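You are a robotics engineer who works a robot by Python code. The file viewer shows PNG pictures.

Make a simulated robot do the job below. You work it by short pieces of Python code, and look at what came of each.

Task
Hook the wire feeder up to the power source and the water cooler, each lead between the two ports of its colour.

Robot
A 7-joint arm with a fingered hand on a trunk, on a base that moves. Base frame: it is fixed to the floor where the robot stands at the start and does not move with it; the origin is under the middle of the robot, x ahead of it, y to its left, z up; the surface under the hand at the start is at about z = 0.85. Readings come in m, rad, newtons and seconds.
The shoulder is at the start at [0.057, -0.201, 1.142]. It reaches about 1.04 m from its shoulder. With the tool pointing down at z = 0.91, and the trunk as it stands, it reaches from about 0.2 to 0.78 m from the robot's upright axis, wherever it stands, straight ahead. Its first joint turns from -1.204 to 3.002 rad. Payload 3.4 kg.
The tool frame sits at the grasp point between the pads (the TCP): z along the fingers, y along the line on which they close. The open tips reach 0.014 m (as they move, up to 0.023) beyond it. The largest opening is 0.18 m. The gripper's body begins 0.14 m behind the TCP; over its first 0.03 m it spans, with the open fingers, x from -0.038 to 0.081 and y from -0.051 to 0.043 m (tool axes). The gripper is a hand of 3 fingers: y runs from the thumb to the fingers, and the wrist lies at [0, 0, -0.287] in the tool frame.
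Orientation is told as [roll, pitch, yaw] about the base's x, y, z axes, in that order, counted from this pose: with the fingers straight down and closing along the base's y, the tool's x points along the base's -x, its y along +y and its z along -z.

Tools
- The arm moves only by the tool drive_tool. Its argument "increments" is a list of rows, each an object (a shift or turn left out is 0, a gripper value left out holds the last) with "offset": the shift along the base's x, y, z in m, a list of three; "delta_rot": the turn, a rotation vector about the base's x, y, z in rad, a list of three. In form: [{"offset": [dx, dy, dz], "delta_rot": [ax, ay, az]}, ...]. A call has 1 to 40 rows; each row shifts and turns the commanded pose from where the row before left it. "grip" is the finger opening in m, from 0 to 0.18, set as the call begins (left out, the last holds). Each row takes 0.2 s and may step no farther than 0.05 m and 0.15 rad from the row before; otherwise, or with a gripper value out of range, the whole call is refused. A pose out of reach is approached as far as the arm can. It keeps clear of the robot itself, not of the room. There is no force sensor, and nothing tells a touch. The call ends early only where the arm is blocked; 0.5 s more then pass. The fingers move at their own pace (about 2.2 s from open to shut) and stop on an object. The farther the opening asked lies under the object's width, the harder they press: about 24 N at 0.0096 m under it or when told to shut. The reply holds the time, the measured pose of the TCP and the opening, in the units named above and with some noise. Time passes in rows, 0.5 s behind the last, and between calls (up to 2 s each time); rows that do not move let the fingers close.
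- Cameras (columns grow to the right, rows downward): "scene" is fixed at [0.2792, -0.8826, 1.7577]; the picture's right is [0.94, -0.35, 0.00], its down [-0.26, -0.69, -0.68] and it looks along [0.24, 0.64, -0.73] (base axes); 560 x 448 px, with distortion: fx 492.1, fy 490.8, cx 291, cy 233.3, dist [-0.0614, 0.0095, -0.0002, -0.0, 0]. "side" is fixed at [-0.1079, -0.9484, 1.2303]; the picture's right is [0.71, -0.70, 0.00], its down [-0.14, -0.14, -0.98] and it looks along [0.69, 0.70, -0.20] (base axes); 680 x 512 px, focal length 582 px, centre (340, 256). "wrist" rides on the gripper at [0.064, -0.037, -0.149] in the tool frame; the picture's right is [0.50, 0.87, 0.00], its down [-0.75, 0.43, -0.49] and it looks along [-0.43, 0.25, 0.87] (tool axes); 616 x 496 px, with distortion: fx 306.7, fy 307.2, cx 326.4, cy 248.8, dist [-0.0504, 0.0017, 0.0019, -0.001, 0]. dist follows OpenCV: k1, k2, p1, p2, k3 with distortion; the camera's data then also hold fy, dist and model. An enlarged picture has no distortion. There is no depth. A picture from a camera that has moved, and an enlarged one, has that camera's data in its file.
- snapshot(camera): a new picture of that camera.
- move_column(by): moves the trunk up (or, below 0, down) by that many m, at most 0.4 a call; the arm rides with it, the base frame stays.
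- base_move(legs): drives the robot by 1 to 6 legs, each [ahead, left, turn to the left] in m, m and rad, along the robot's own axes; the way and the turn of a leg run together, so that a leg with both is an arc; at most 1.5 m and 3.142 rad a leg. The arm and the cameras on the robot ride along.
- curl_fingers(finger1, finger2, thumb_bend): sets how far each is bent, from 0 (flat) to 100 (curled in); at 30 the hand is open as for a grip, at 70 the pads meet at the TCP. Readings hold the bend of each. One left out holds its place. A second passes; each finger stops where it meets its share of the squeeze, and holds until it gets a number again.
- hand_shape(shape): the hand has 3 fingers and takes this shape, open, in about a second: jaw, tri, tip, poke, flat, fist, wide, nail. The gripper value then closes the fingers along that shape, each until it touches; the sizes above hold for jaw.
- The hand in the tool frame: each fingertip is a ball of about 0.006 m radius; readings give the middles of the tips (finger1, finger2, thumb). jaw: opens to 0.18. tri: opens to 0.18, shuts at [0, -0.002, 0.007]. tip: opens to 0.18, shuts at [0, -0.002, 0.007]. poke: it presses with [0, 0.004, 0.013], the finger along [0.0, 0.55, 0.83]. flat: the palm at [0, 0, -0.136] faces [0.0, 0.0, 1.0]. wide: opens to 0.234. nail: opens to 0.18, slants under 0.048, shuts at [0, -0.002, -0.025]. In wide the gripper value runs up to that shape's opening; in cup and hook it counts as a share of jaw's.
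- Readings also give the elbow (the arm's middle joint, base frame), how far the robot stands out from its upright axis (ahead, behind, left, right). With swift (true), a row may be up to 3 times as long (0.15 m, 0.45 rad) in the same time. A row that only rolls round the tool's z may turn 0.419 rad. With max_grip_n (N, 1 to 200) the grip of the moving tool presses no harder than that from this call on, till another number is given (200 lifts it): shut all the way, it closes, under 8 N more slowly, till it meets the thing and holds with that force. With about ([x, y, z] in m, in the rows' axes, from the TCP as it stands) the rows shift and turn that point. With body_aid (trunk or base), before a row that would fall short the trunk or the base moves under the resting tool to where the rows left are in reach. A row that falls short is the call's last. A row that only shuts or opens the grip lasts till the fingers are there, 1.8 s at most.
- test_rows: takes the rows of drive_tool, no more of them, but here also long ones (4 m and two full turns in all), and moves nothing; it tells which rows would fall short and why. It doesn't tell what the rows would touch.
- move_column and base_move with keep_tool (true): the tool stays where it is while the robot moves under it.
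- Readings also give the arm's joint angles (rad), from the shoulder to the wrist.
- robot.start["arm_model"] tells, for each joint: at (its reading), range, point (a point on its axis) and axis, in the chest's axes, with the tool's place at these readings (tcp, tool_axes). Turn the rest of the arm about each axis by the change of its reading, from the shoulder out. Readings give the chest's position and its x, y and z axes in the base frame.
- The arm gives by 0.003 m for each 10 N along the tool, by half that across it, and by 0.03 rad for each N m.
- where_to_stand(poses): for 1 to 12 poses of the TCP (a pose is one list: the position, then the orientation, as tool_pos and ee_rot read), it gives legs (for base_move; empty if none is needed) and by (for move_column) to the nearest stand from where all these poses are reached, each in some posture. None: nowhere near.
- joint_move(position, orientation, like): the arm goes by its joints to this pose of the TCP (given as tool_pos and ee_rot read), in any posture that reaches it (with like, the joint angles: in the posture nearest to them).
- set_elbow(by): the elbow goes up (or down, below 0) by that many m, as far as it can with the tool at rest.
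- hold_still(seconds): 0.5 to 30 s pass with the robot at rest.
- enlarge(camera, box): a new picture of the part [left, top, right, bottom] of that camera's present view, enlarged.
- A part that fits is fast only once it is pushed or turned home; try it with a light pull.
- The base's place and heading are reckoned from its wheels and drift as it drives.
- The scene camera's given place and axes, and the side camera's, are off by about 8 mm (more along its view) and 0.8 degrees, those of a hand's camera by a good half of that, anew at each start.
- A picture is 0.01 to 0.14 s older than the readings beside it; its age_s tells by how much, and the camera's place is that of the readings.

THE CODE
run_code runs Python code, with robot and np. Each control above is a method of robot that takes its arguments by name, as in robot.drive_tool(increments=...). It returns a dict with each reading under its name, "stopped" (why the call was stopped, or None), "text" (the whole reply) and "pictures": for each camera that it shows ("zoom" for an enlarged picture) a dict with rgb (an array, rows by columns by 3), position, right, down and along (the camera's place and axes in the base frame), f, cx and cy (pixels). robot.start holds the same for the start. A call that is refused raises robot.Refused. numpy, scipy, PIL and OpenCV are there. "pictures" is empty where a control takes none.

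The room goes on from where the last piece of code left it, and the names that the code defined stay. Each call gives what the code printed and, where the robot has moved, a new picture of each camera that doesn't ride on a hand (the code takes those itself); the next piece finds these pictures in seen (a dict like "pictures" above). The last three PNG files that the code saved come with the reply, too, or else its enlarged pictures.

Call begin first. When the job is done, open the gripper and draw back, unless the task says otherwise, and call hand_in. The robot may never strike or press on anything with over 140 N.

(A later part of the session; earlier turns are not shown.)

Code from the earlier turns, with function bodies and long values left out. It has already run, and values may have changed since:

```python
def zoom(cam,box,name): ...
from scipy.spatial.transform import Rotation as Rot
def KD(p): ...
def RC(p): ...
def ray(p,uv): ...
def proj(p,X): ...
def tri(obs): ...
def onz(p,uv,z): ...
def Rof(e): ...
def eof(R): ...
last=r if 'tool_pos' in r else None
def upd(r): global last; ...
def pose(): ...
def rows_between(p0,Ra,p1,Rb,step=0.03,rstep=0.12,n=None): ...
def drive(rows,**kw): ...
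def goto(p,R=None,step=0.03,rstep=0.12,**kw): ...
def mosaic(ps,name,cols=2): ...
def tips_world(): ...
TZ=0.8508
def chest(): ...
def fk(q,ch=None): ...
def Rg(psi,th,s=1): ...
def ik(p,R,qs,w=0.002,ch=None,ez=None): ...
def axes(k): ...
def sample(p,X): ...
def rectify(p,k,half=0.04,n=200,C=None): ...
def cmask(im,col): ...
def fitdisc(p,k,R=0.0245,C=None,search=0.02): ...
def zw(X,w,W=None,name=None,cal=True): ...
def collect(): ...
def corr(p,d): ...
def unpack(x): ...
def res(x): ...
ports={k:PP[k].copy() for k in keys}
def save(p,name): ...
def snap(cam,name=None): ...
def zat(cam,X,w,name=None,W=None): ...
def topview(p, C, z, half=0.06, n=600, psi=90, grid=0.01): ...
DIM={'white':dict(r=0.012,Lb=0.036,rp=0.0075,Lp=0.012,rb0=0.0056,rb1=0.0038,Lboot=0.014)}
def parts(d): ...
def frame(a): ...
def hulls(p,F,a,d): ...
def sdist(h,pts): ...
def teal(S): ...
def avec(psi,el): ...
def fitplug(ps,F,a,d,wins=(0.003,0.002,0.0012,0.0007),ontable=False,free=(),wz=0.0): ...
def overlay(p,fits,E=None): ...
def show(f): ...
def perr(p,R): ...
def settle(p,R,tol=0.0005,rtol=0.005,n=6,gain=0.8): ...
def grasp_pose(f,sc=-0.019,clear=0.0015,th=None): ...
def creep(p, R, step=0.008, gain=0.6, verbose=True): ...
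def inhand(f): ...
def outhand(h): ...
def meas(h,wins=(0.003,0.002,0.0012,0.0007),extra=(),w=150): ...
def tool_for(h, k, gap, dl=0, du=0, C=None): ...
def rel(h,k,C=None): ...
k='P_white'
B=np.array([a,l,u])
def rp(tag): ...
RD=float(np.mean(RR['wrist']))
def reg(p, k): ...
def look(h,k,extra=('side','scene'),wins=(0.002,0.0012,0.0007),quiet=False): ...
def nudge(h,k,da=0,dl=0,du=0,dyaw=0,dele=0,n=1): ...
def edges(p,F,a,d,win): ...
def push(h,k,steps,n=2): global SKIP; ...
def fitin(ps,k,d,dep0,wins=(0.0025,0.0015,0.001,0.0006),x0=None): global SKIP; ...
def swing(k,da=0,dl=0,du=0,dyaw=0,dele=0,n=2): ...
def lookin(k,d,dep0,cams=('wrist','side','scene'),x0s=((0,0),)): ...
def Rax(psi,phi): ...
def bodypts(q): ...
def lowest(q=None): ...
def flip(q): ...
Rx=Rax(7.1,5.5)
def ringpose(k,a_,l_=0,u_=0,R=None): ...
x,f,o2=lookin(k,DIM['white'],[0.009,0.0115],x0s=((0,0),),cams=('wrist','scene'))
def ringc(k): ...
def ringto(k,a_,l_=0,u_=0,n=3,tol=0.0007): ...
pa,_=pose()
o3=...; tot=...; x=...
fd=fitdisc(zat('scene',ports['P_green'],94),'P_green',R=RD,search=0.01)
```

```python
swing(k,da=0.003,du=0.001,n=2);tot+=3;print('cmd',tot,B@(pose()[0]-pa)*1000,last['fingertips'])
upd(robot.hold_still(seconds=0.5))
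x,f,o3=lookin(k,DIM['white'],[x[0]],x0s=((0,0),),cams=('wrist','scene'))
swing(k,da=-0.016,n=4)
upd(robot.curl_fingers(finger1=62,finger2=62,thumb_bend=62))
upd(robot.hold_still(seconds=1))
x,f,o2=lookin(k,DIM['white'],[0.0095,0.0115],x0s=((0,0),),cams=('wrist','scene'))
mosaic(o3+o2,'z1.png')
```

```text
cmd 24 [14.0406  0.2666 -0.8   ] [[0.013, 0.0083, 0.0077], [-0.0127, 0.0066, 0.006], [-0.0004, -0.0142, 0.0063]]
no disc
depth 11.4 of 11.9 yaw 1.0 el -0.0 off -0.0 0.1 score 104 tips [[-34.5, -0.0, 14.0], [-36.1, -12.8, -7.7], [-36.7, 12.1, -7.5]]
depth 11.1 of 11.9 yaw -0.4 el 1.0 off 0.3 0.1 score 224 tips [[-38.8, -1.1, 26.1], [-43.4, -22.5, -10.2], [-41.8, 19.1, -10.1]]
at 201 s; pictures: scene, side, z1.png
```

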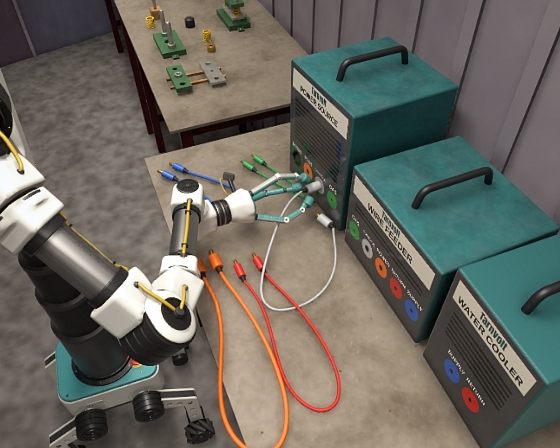

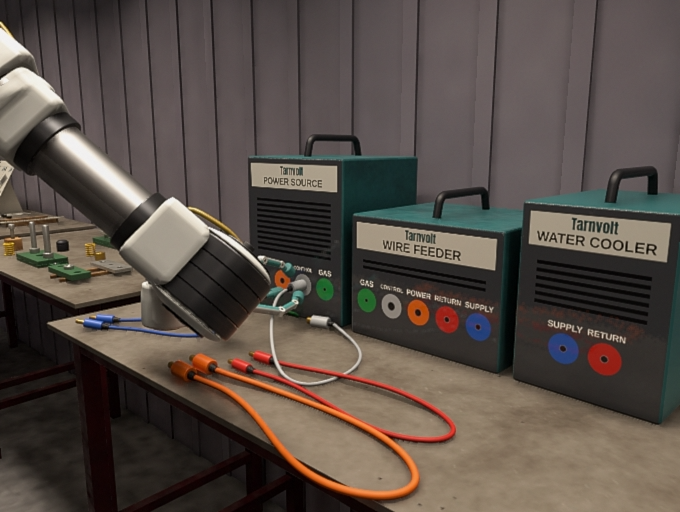

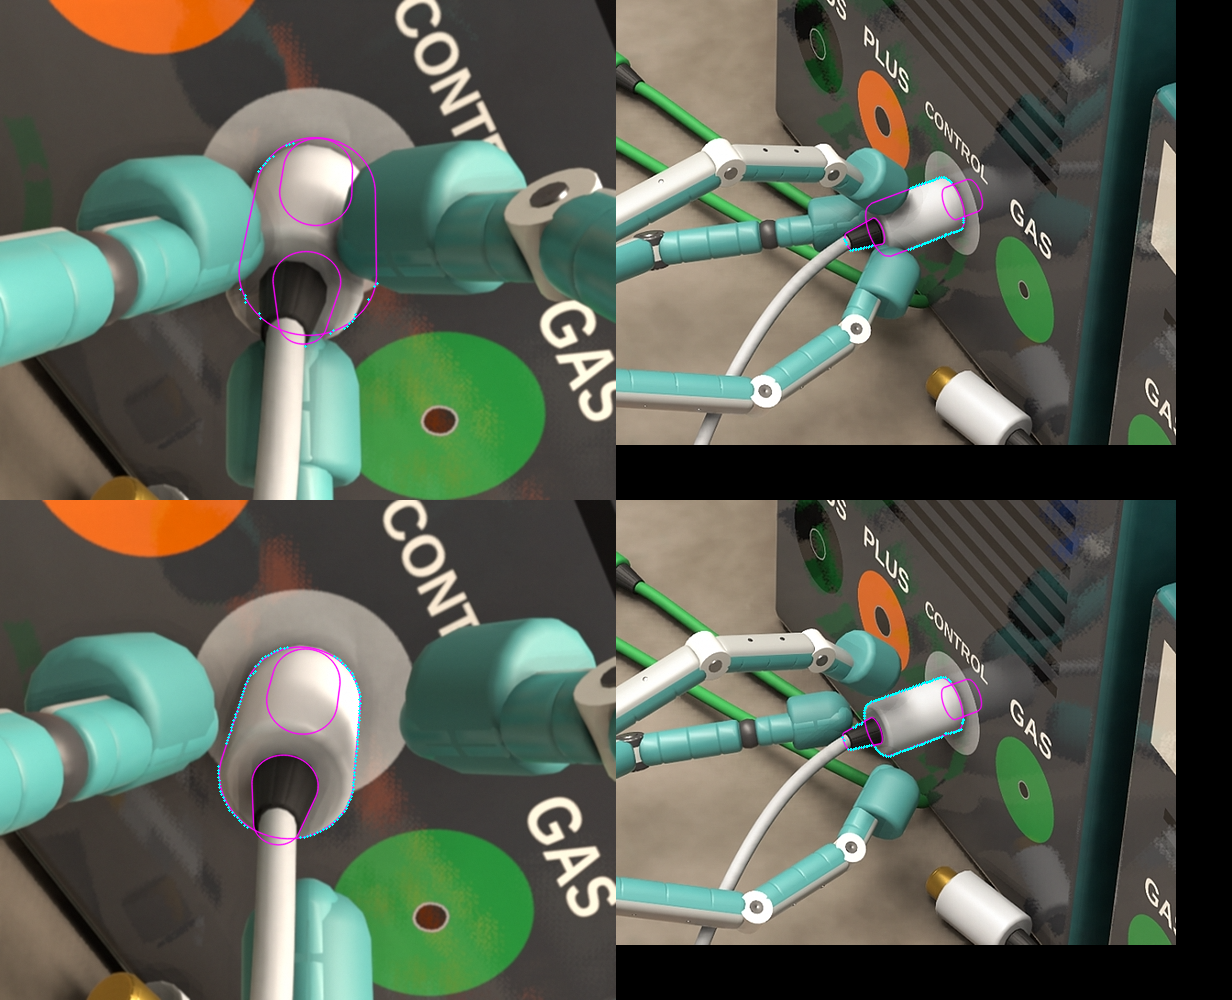

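```python
ringto(k,-0.026,0,0)
upd(robot.curl_fingers(finger1=70,finger2=70,thumb_bend=70));print(last['fingertips'],last['bend'])
upd(robot.hold_still(seconds=0.5));print(last['fingertips'],last['bend'])
x,f,o1=lookin(k,DIM['white'],[0.0112],x0s=((0,0),),cams=('wrist','scene'))
pa,_=pose()
swing(k,da=-0.003,n=2);print(B@(pose()[0]-pa)*1000,last['fingertips'])
x,f,o2=lookin(k,DIM['white'],[0.009,0.0112],x0s=((0,0),),cams=('wrist','scene'))
swing(k,da=0.006,n=2);print(B@(pose()[0]-pa)*1000,last['fingertips'])
x,f,o3=lookin(k,DIM['white'],[0.009,0.0112],x0s=((0,0),),cams=('wrist','scene'))
mosaic(o1+o2+o3,'z1.png')
```

```text
ring [-25.4  -0.6  -0.1]
[[0.0112, 0.0071, 0.0103], [-0.0139, 0.0106, 0.0112], [0.0003, -0.0142, 0.0101]] [66.0, 64.0, 69.0]
[[0.0112, 0.0071, 0.0103], [-0.0139, 0.0106, 0.0112], [0.0003, -0.0142, 0.0101]] [66.0, 64.0, 69.0]
no disc
depth 11.5 of 11.9 yaw 0.4 el 1.3 off 0.0 -0.2 score 97 tips [[-25.1, -0.1, 13.6], [-26.1, -15.7, -6.4], [-27.3, 12.8, -6.4]]
[-0.5456 -0.3351  0.2   ] [[0.0112, 0.0071, 0.0103], [-0.0139, 0.0106, 0.0112], [0.0003, -0.0142, 0.0101]]
no disc
depth 8.8 of 11.9 yaw 0.5 el 0.6 off -0.0 -0.0 score 104 tips [[-25.7, -0.5, 13.8], [-26.7, -16.1, -6.2], [-27.8, 12.5, -6.2]]
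[ 0.3969 -0.0494  0.1   ] [[0.0112, 0.0071, 0.0103], [-0.0146, 0.0116, 0.0105], [0.0003, -0.0142, 0.0101]]
no disc
depth 11.5 of 11.9 yaw 1.2 el 0.7 off 0.2 -0.3 score 93 tips [[-24.7, -0.2, 13.7], [-26.4, -17.0, -6.3], [-26.9, 12.8, -6.3]]
at 206 s; pictures: scene, side, z1.png
```

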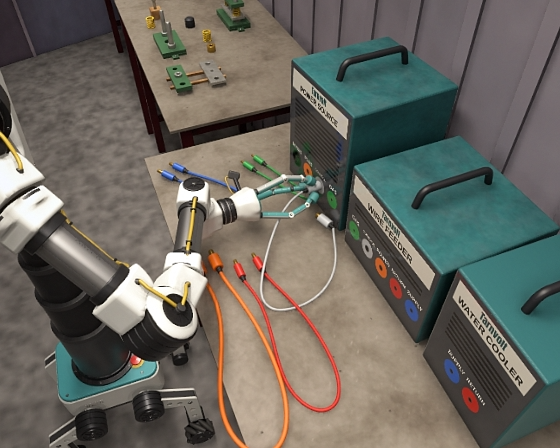

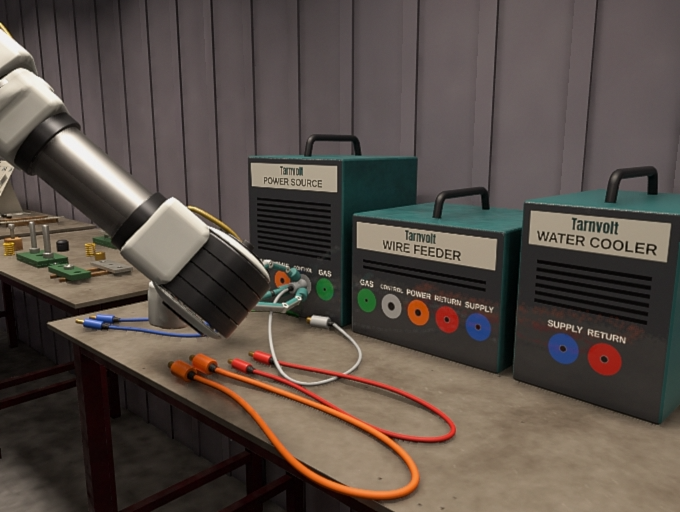

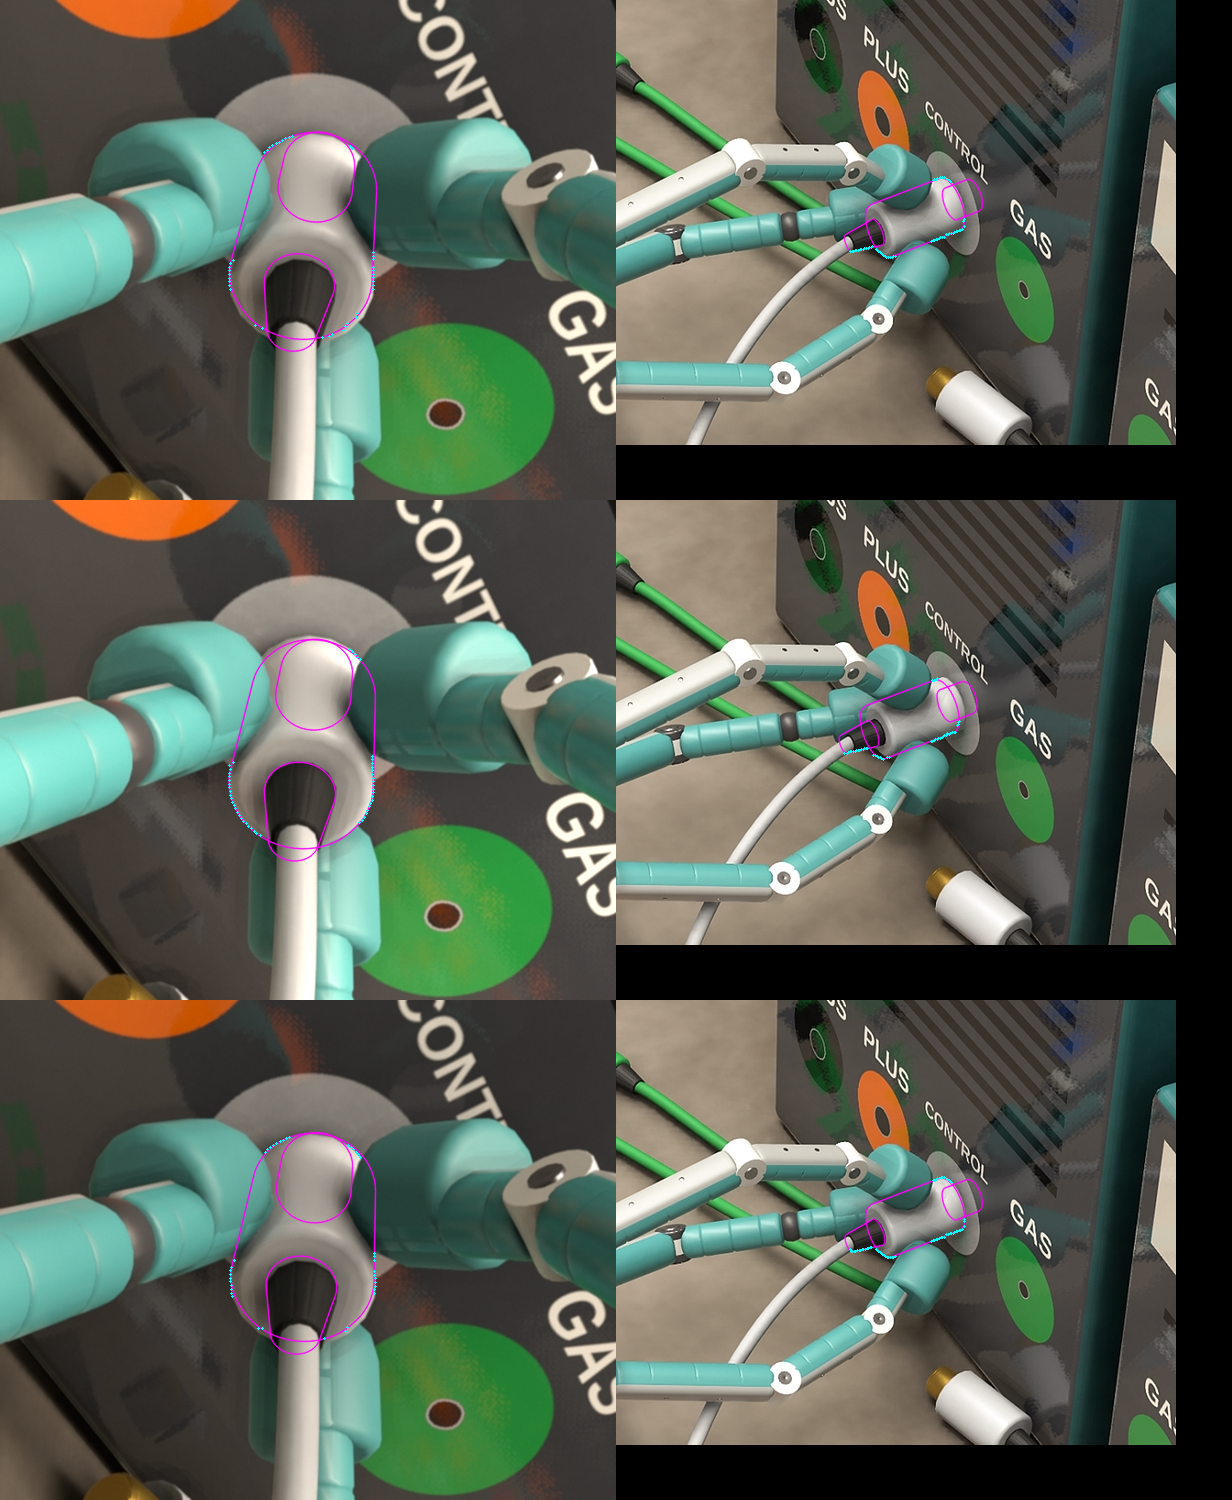

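```python
for i in range(3):
    swing(k,da=0.003,n=2);print(3+3*(i+1),B@(pose()[0]-pa)*1000,last['fingertips'])
upd(robot.hold_still(seconds=1));print(B@(pose()[0]-pa)*1000,last['fingertips'])
x,f,o1=lookin(k,DIM['white'],[0.0115],x0s=((0,0),),cams=('scene',))
swing(k,da=-0.009,n=3);print(B@(pose()[0]-pa)*1000,last['fingertips'])
upd(robot.curl_fingers(finger1=61,finger2=61,thumb_bend=61))
swing(k,da=-0.035,n=4)
x,f,o2=lookin(k,DIM['white'],[0.0115],x0s=((0,0),),cams=('wrist','scene'))
goto(ringpose(k,-0.075,0,0.06),Rx,step=0.015)
x,f,o3=lookin(k,DIM['white'],[0.0115],x0s=((0,0),),cams=('scene','side'))
mosaic(o1+o2+o3,'z1.png',3)
```

```text
6 [ 2.0585  1.1544 -0.9   ] [[0.0109, 0.0095, 0.0101], [-0.0153, 0.0105, 0.0118], [0.0003, -0.0127, 0.0108]]
9 [ 4.0806  0.3987 -0.3   ] [[0.0112, 0.0065, 0.0087], [-0.0157, 0.01, 0.0104], [0.0003, -0.0128, 0.0093]]
12 [ 7.6886  3.4763 -4.9   ] [[0.0096, -0.0023, 0.0078], [-0.0158, 0.0125, 0.0124], [0.0001, -0.0074, 0.0081]]
[ 8.7791  5.759  -5.1   ] [[0.0113, -0.0008, 0.0082], [-0.0167, 0.0099, 0.0114], [-0.0004, -0.0061, 0.0079]]
depth 11.3 of 11.9 yaw 2.4 el -1.7 off -0.0 0.0 score 85 tips [[-18.8, 12.6, 4.8], [-17.3, -10.7, -14.3], [-20.4, 11.3, -7.9]]
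[ 6.5716  5.0263 -4.9   ] [[0.0103, 0.0001, 0.0091], [-0.0167, 0.0089, 0.0123], [-0.0004, -0.0061, 0.0079]]
depth 10.4 of 11.9 yaw 4.7 el -1.4 off -0.1 0.3 score 233 tips [[-55.5, -1.7, 27.1], [-57.7, -24.6, -12.6], [-58.9, 21.7, -12.2]]
at [ 0.5861 -0.0555  0.9909] err [-0.0015 -0.0013  0.0005] rot err 0.004 open 0.031
depth 10.7 of 11.9 yaw 3.3 el -0.3 off -0.3 0.2 score 205 tips [[-74.5, -0.9, 86.8], [-76.7, -23.8, 47.1], [-77.8, 22.5, 47.5]]
at 215 s; pictures: scene, side
```

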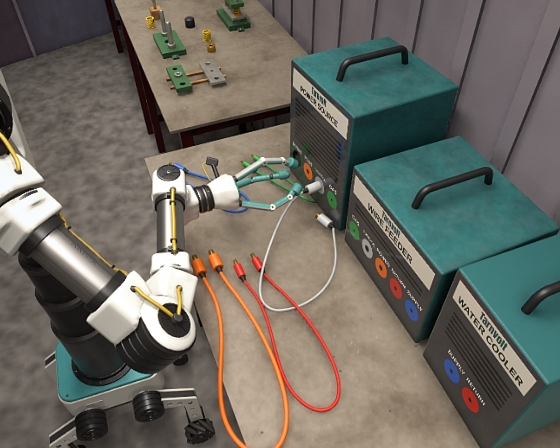

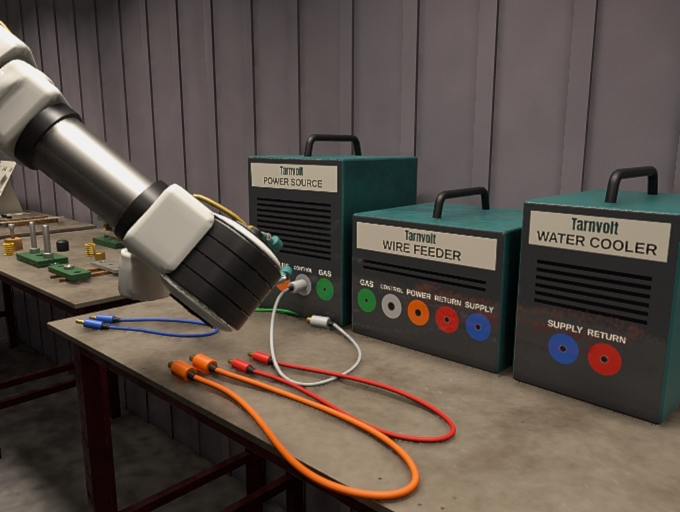

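```python
def bend_for(rho): return 70-(rho-0.0062)/0.00225
def curl3(b): upd(robot.curl_fingers(finger1=b,finger2=b,thumb_bend=b))
def unitshift(k):
    kk={'P':'P_orange','F':'F_red','C':'C_red'}[k[0]] if k not in('P_orange','F_red','C_red') else {'P':'P_green','F':'F_green','C':'C_blue'}[k[0]]
    fd=fitdisc(zat('scene',ports[kk],94),kk,R=RD,search=0.01)
    return None if fd is None else ((fd['C']-ports[kk])*1000).round(1)
def shove(k,d,dep,maxlag=0.0105,nmax=12,step=0.003,cams=('wrist','scene')):
    A,l,u=axes(k);Bk=np.array([A,l,u]);pa,_=pose();tot=0;o=None
    for i in range(nmax):
        c=ringc(k)
        r=swing(k,da=step,dl=-0.3*c[1],du=-0.3*c[2],n=2);tot+=step;mv=Bk@(pose()[0]-pa);lag=tot-mv[0]
        ft=np.array(last['fingertips']);rho=np.hypot(ft[:,0],ft[:,1]);c=ringc(k)
        print('cmd %.0f lag %.1f ring'%(tot*1e3,lag*1e3),(c*1000).round(1),'rho',(rho*1000).round(1))
        if r['stopped'] or lag>maxlag or c[0]>-d['Lb']+0.004 or abs(c[1:]).max()>0.005: break
    upd(robot.hold_still(seconds=1));lag=tot-A@(pose()[0]-pa);print('after hold lag %.1f'%(lag*1e3),(ringc(k)*1000).round(1))
    return lag
curl3(63)
goto(ringpose(k,-0.050,-0.002,0.02),Rx,step=0.012);creep(ringpose(k,-0.050,-0.002,0.0),Rx,step=0.01,verbose=False)
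ringto(k,-0.050,-0.0015,0)
curl3(67.5);print(last['fingertips'])
lag=shove(k,DIM['white'],0.0105)
x,f,o1=lookin(k,DIM['white'],[0.0115],x0s=((0,0),),cams=('wrist','scene'))
mosaic(o1,'z1.png')
```

```text
at [ 0.6126 -0.0528  0.9509] err [-0.      0.0003  0.0005] rot err 0.008 open 0.0236
ring [-49.8  -0.9   0.3]
[[0.0114, 0.0072, 0.0072], [-0.0116, 0.0064, 0.0075], [-0.0002, -0.0128, 0.0065]]
cmd 3 lag 1.1 ring [-47.5  -1.1   0.5] rho [13.5 13.2 12.8]
cmd 6 lag 0.9 ring [-44.4  -1.9  -0.6] rho [13.5 14.1 12.8]
cmd 9 lag -0.0 ring [-40.5  -0.2  -0.6] rho [13.5 13.  12.8]
cmd 12 lag 2.5 ring [-39.9  -1.9   0. ] rho [13.5 14.  12.8]
cmd 15 lag 4.5 ring [-39.6   0.7  -0.7] rho [10.2 16.1 12.8]
cmd 18 lag 4.6 ring [-36.9   0.1  -1.8] rho [16.8 13.6 14. ]
cmd 21 lag 9.9 ring [-37.8   1.7  -1.4] rho [12.5 14.9 14.6]
cmd 24 lag 9.3 ring [-34.9   0.2  -1.4] rho [18.5 14.8 14.6]
cmd 27 lag 10.4 ring [-32.7  -1.   -1.2] rho [17.1 14.3 16.5]
cmd 30 lag -1.4 ring [-16.7   2.3   0.2] rho [13.4 18.9 13.4]
after hold lag -1.4 [-16.8  -1.3  -0.2]
no disc
depth 12.1 of 11.9 yaw -1.2 el 0.5 off 0.3 -0.4 score 107 tips [[-15.8, -3.3, 15.5], [-15.9, -14.4, -8.6], [-18.6, 13.9, -7.6]]
at 232 s; pictures: scene, side, z1.png
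```

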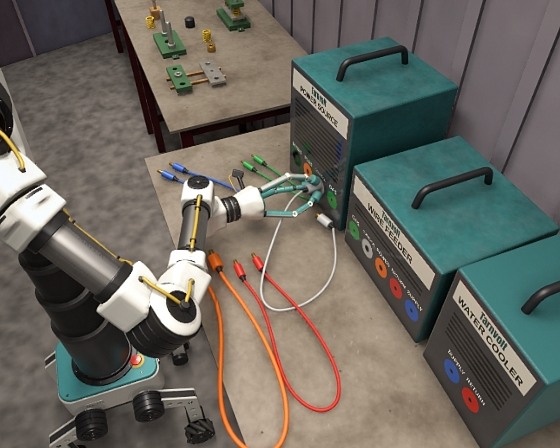

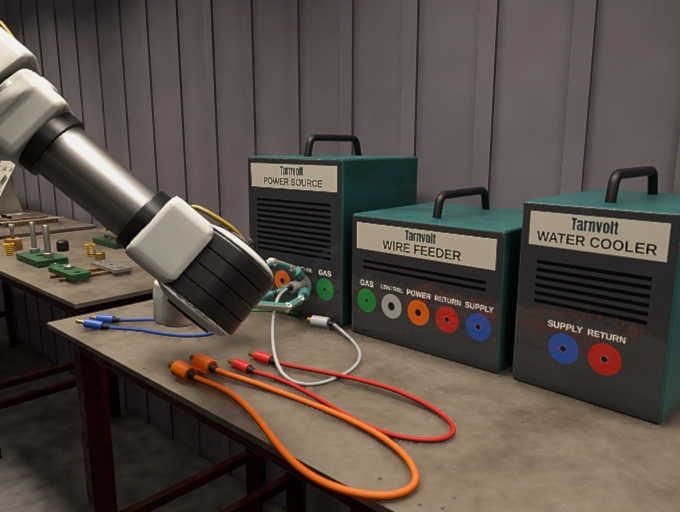

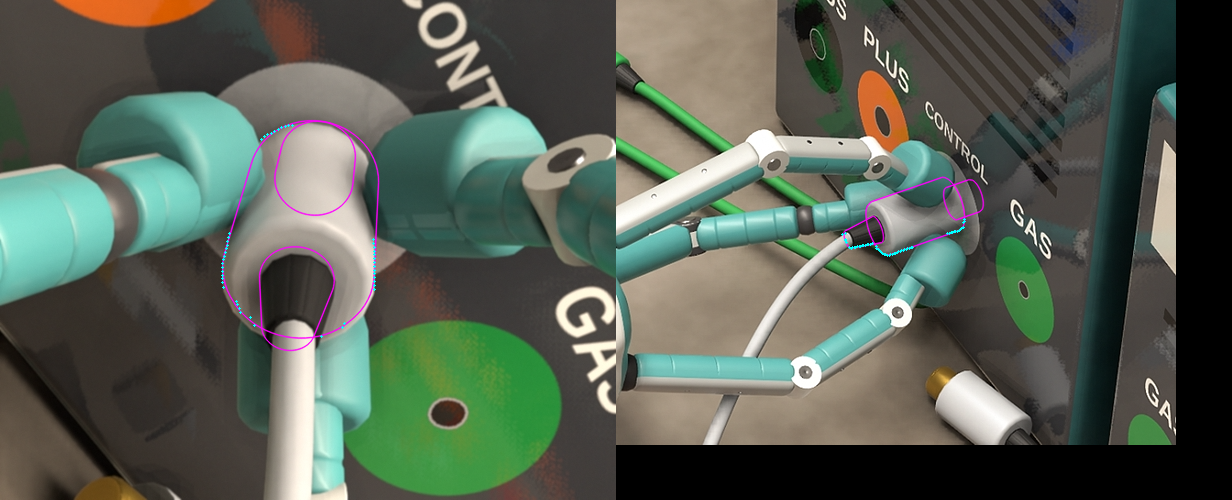

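```python
curl3(61)
swing(k,da=-0.04,n=4)
upd(robot.hold_still(seconds=1))
x,f,o2=lookin(k,DIM['white'],[0.0115],x0s=((0,0),),cams=('wrist','scene'))
goto(ringpose(k,-0.075,0,0.06),Rx,step=0.015)
x,f,o3=lookin(k,DIM['white'],[0.0115],x0s=((0,0),),cams=('scene','side'))
print(unitshift(k))
mosaic(o2+o3,'z2.png',2)
```

```text
depth 11.4 of 11.9 yaw 0.4 el -0.6 off 0.0 0.3 score 229 tips [[-54.9, -0.4, 27.5], [-60.8, -22.9, -12.4], [-60.9, 23.3, -13.4]]
at [ 0.5884 -0.054   0.9901] err [ 0.0008  0.0002 -0.0003] rot err 0.004 open 0.0314
depth 11.6 of 11.9 yaw -0.3 el -0.4 off 0.0 0.2 score 203 tips [[-69.8, 0.0, 86.2], [-75.8, -22.4, 46.3], [-75.9, 23.8, 45.3]]
[-0.   0.3 -0.2]
at 237 s; pictures: scene, side, z2.png
```

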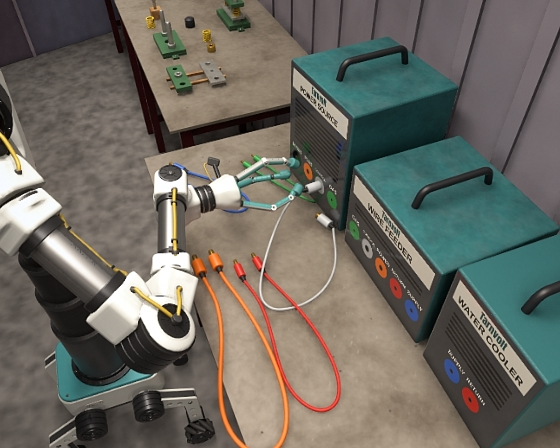

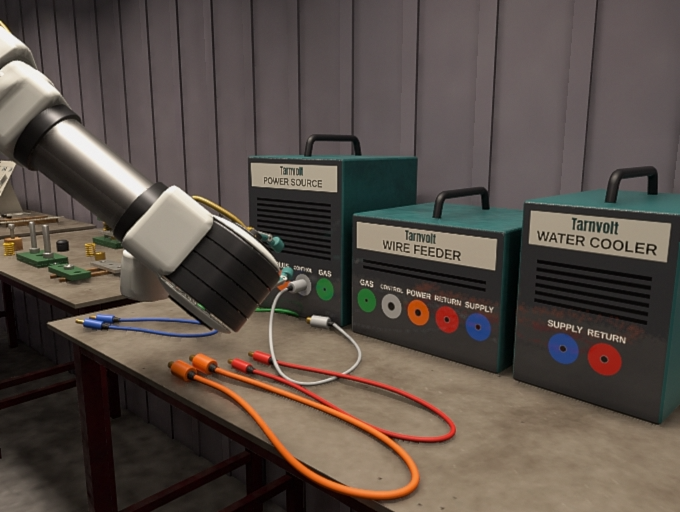

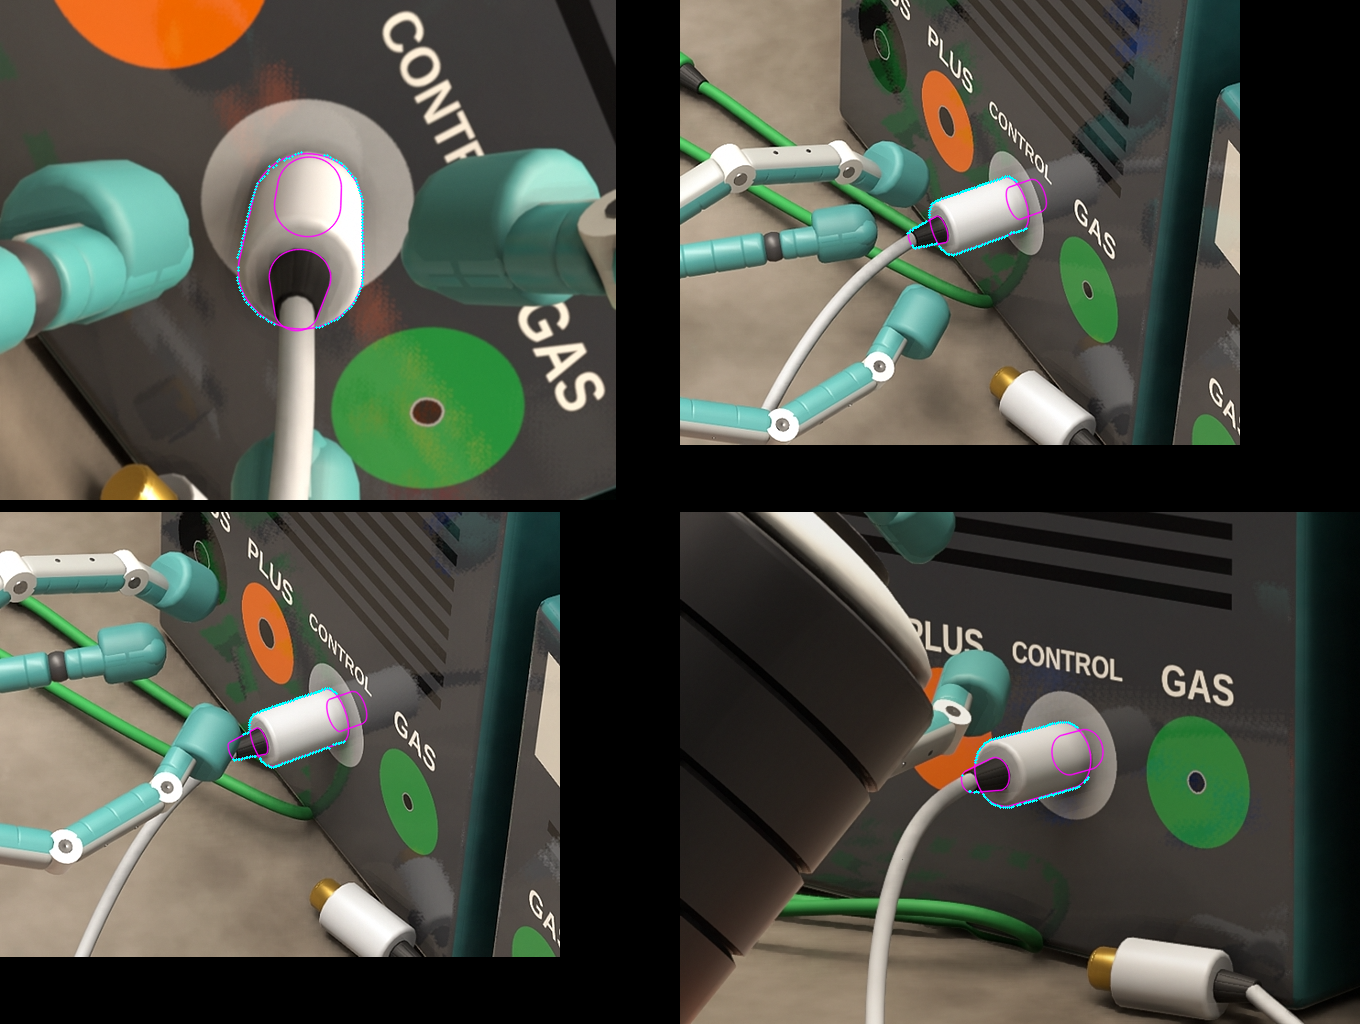

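```python
def facex(y): return 0.6689-0.1245*(y+0.044) if y>-0.165 else (0.6887-0.057*(y+0.272) if y>-0.52 else 0.70)
def sweep_ok(qa,qb,verbose=False):
    mz=9;mx=9
    for t in np.linspace(0,1,15):
        q=qa+(qb-qa)*t;b=bodypts(q);lo=lowest(q)
        mz=min(mz,b['tcp'][2]-TZ-0.05,b['cam'][2]-TZ-0.03,lo['wrist'],lo['fore'],lo['elbow']+(0.1 if b['elbow'][0]<0.19 else 0))
        mx=min(mx,facex(b['tcp'][1])-b['tcp'][0],facex(b['cam'][1])-b['cam'][0])
    return round(mz,3),round(mx,3)
def jmove(p,R,seed,ez):
    qa=np.array(last['joint angles']);qb,e,_=ik(np.array(p),R,np.array(seed,float),ez=ez)
    mz,mx=sweep_ok(qa,qb);print('jmove to',qb.round(2),'ik %.4f'%e,'clear table',mz,'faces',mx)
    assert e<0.004 and mz>0.05 and mx>0.08
    upd(robot.joint_move(position=list(map(float,p)),orientation=eof(R).tolist(),like=qb.tolist()))
    print(last['tool_pos'],last['joint angles'],last['elbow'])
SEED_T=[0.6,0.7,-0.7,2.1,0.8,-1.4,1.7];SEED_A=[0.6,0.9,-1.3,2.0,2.3,1.0,-0.3]
goto([0.55,-0.09,1.05],Rx)
jmove([0.54,-0.10,1.04],Rg(50,30),SEED_T,1.12)
goto([0.56,-0.13,0.98],Rg(85,25))
W=snap('wrist','w.png')
im,mp=topview(W,[0.56,-0.2],0.858,half=0.2,n=800);save(im,'z1.png')
```

```text
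at [ 0.5493 -0.0914  1.0518] err [-0.0007 -0.0014  0.0018] rot err 0.014 open 0.0314
jmove to [ 0.69  0.75 -0.69  2.26  1.05 -1.57  1.8 ] ik 0.0000 clear table 0.139 faces 0.11
[0.5395, -0.1001, 1.0399] [0.695, 0.754, -0.682, 2.276, 1.059, -1.571, 1.803] [0.227, -0.4513, 1.1229]
at [ 0.56   -0.1295  0.9809] err [0.     0.0005 0.0009] rot err 0.005 open 0.0314
at 244 s; pictures: scene, side, w.png, z1.png
```

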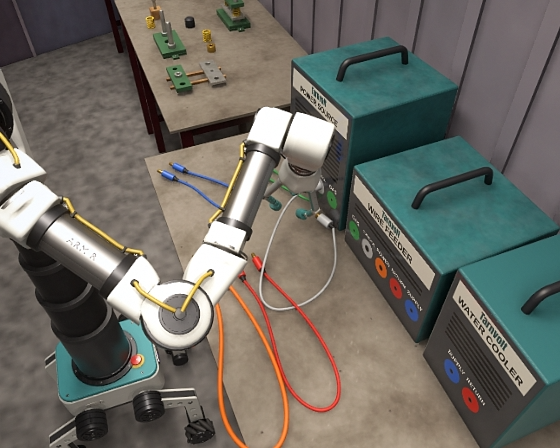

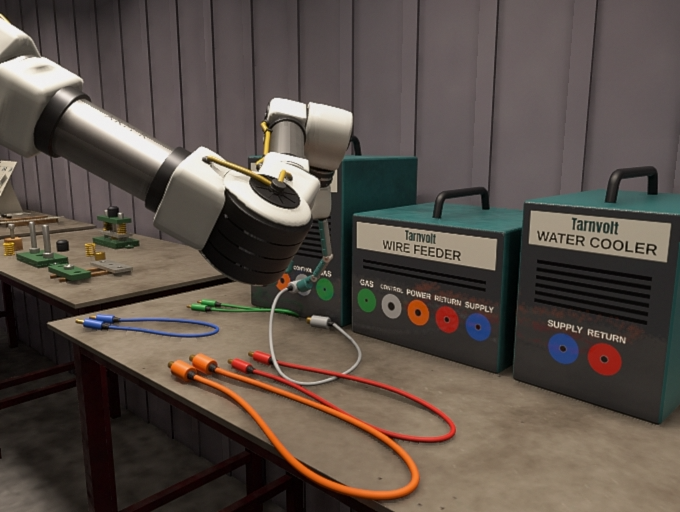

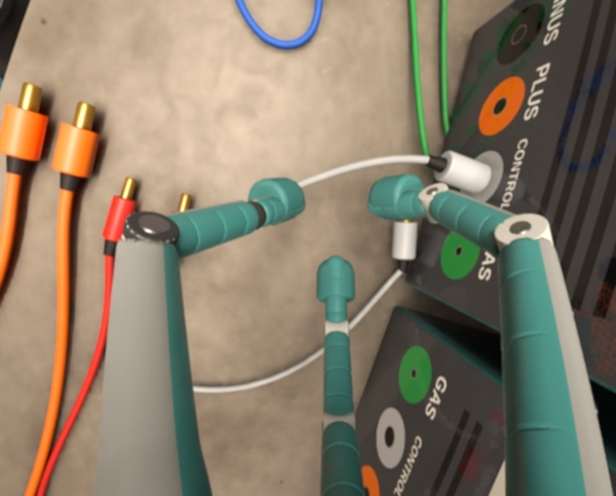

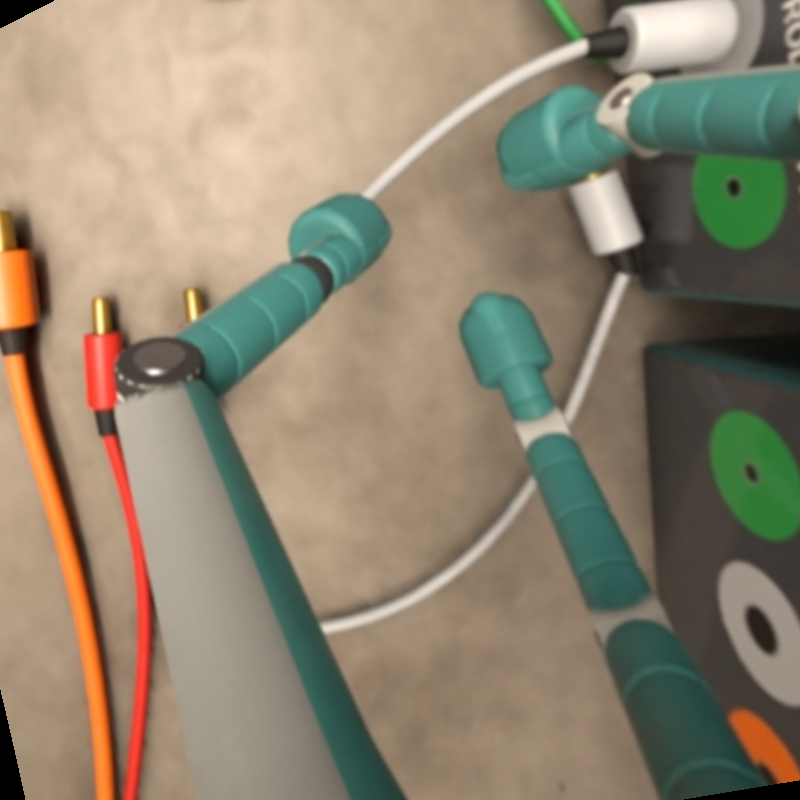

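```python
goto([0.53,-0.20,1.03],Rg(70,20))
upd(robot.hand_shape(shape='poke'));print(last['fingertips'],last['bend'])
W=snap('wrist','w.png')
i1=zat('side',[0.62,-0.19,0.87],150);i2=zat('scene',[0.63,-0.19,0.87],120);i3=zat('side',np.array(last['tool_pos'])+[0,0,0.05],200)
mosaic([i1,i2,i3,W],'z1.png')
```

```text
at [ 0.528  -0.2001  1.0298] err [-0.002  -0.0001 -0.0002] rot err 0.009 open 0.0314
[[0.0123, 0.0086, -0.0407], [-0.0124, 0.0063, -0.0411], [0.0005, 0.0064, 0.0067]] [74.0, 74.0, 70.0]
at 247 s; pictures: scene, side, w.png, z1.png
```

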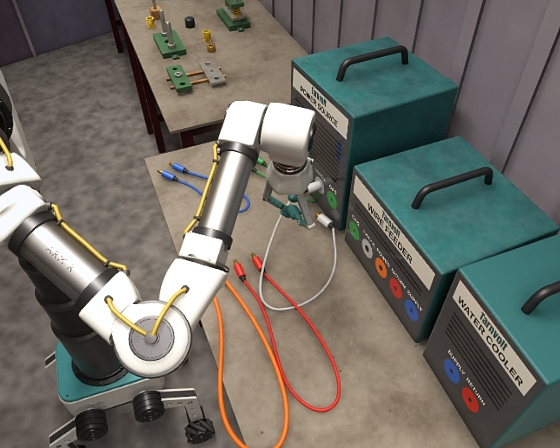

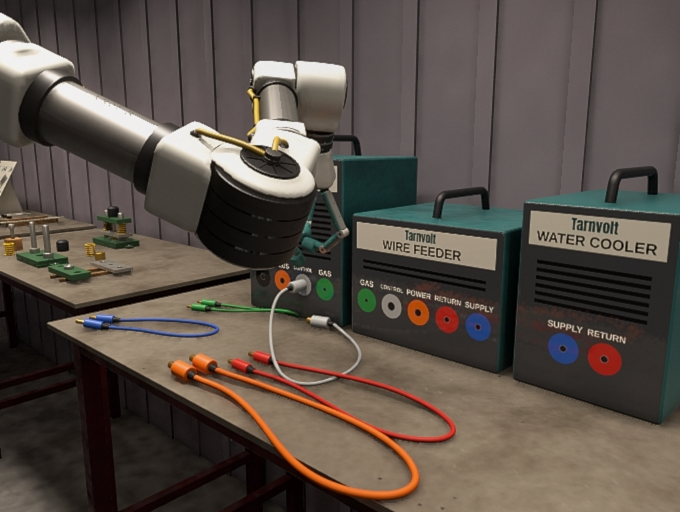

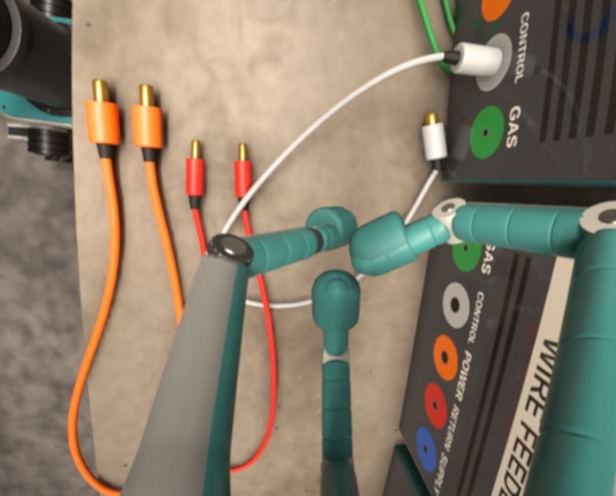

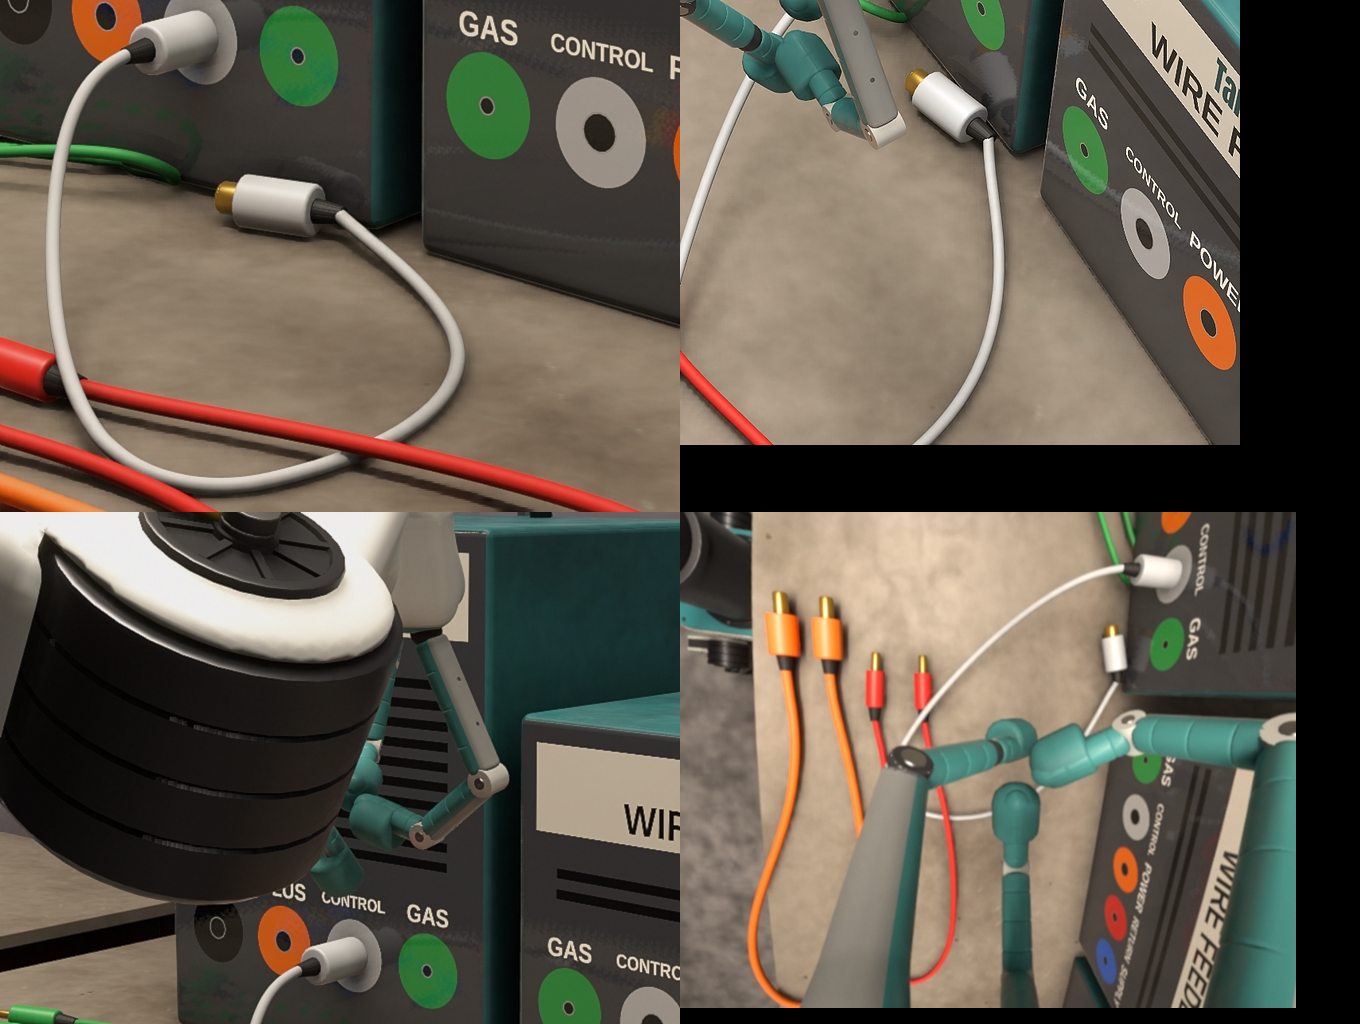

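```python
def Rhook(psi,th): return Rg(psi,th)@Rot.from_rotvec([0,0,np.pi/2]).as_matrix()
def thumbpose(X,R): return np.array(X)-R@np.array([0.0005,0.0064,0.0067])
for uv in [(311,140),(318,200),(319,260),(312,330),(280,400)]: print(onz(i2,uv,0.857),onz(i2,uv,0.854))
Rh=Rhook(3,33)
jmove([0.55,-0.20,1.0],Rh,[0.4,0.8,-0.65,2.2,0.5,-1.5,-2.3],1.1)
goto(thumbpose([0.655,-0.20,0.90],Rh),Rh,step=0.02)
print(lowest(),tips_world())
W=snap('wrist');mosaic([W,zat('scene',[0.65,-0.2,0.88],120),zat('side',[0.65,-0.2,0.9],150)],'z1.png')
```

```text
[ 0.6743 -0.1321  0.857 ] [ 0.6757 -0.1296  0.854 ]
[ 0.6601 -0.1732  0.857 ] [ 0.6613 -0.1709  0.854 ]
[ 0.6435 -0.2114  0.857 ] [ 0.6448 -0.2092  0.854 ]
[ 0.6214 -0.2524  0.857 ] [ 0.6225 -0.2503  0.854 ]
[ 0.5888 -0.2869  0.857 ] [ 0.5898 -0.2849  0.854 ]
jmove to [ 0.53  0.82 -0.78  2.34  0.52 -1.63 -2.16] ik 0.0000 clear table 0.093 faces 0.135
[0.5512, -0.1998, 0.9983] [0.529, 0.822, -0.775, 2.354, 0.518, -1.634, -2.155] [0.1808, -0.4698, 1.0993]
at [ 0.6567 -0.1988  0.9095] err [0.     0.0006 0.0004] rot err 0.004 open 0.0
{'elbow': 0.135, 'wrist': 0.234, 'fore': 0.222} [[ 0.6249 -0.2141  0.9445]
 [ 0.624  -0.1866  0.9442]
 [ 0.6611 -0.1983  0.9036]]
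at 253 s; pictures: scene, side, z1.png
```

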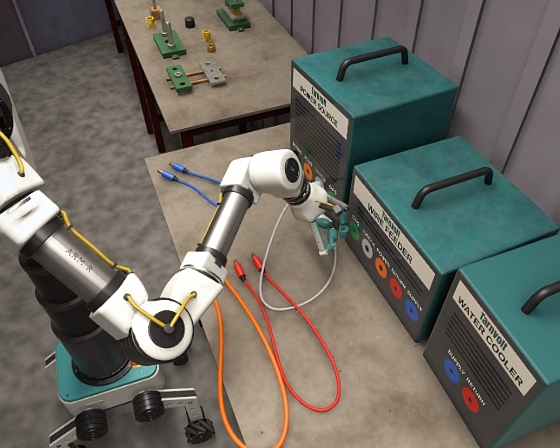

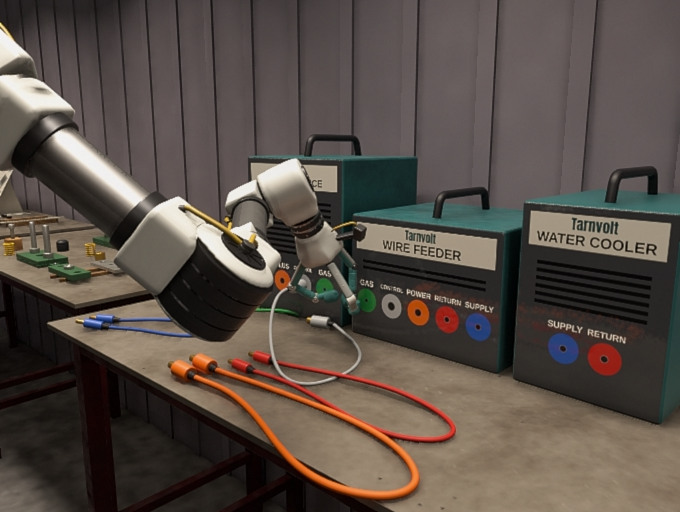

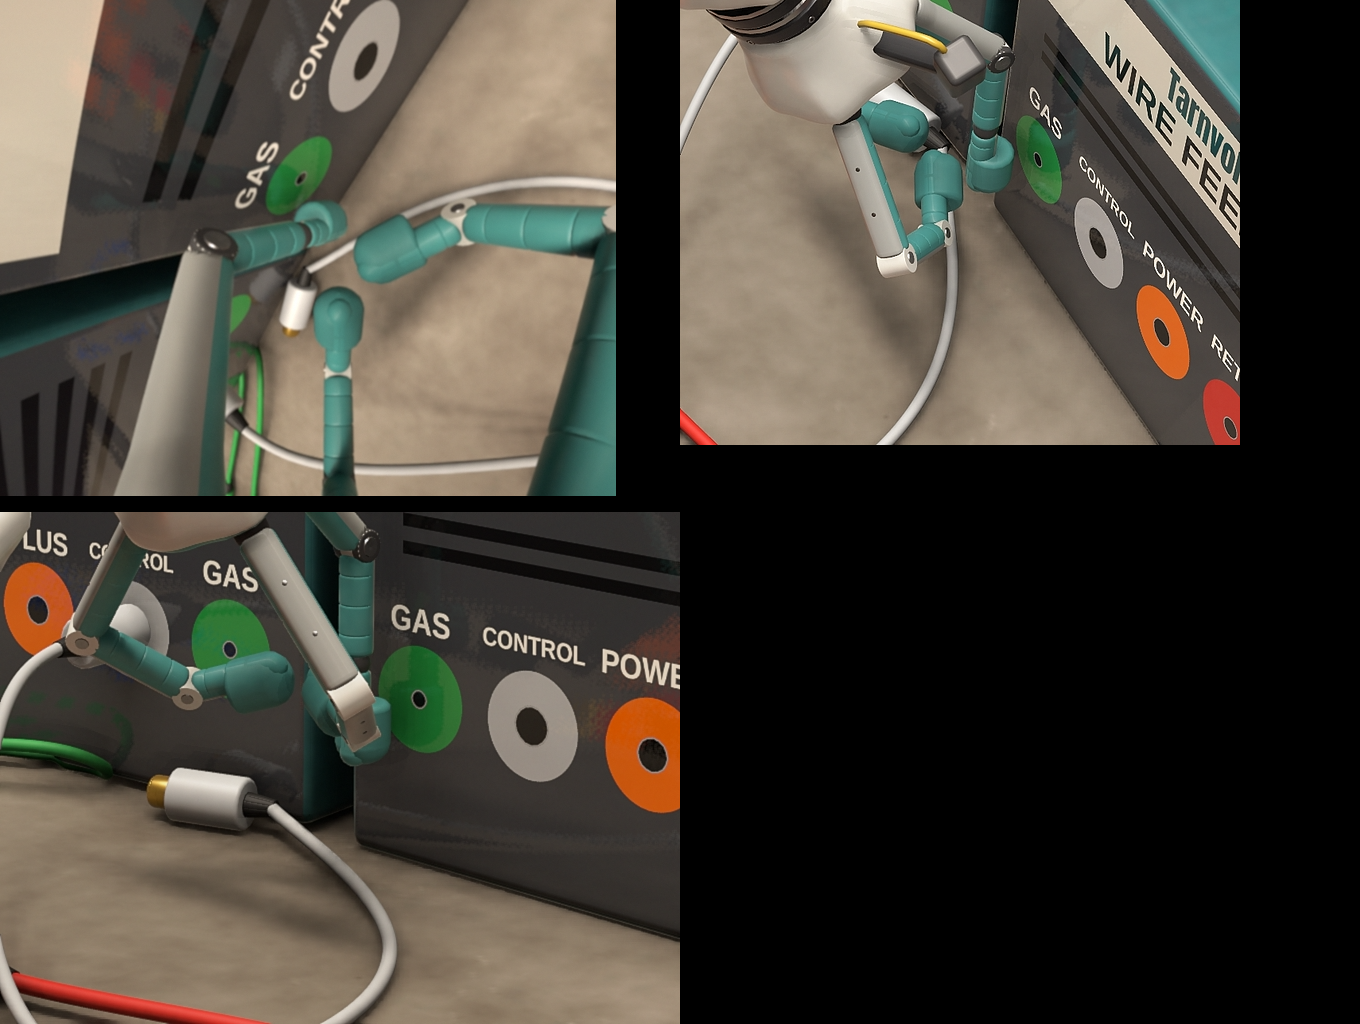

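```python
def thumbpose(X,R): return np.array(X)-R@np.array(last['fingertips'][2])
creep(thumbpose([0.664,-0.198,0.8595],Rh),Rh,step=0.012);print(tips_world()[2])
i1=zat('side',[0.64,-0.2,0.88],150)
creep(thumbpose([0.615,-0.205,0.8592],Rh),Rh,step=0.012);print(tips_world()[2])
mosaic([i1,zat('side',[0.64,-0.2,0.88],150),snap('wrist'),zat('scene',[0.62,-0.2,0.88],150)],'z1.png')
```

```text
0 err mm [ 0.9  1.3 -1.4] rot [ 0.003 -0.002  0.   ]
1 err mm [-0.8  0.2 -0. ] rot [ 0.003 -0.002  0.   ]
2 err mm [ 1.  -0.5 -1.3] rot [ 0.003 -0.002 -0.002]
3 err mm [-0.  -0.8  0.3] rot [-0.005 -0.     0.005]
[ 0.664  -0.1972  0.8592]
0 err mm [-0.6  1.5  0.1] rot [ 0.    -0.003 -0.001]
1 err mm [-1.2  0.3 -1.7] rot [0.002 0.003 0.   ]
2 err mm [ 1.1 -1.   0.4] rot [0.002 0.003 0.   ]
3 err mm [-0.   0.5  0.3] rot [ 0.002  0.003 -0.001]
4 err mm [ 0.4 -1.4 -0.4] rot [-0.001 -0.006  0.   ]
[ 0.6136 -0.2038  0.8591]
at 260 s; pictures: scene, side, z1.png
```

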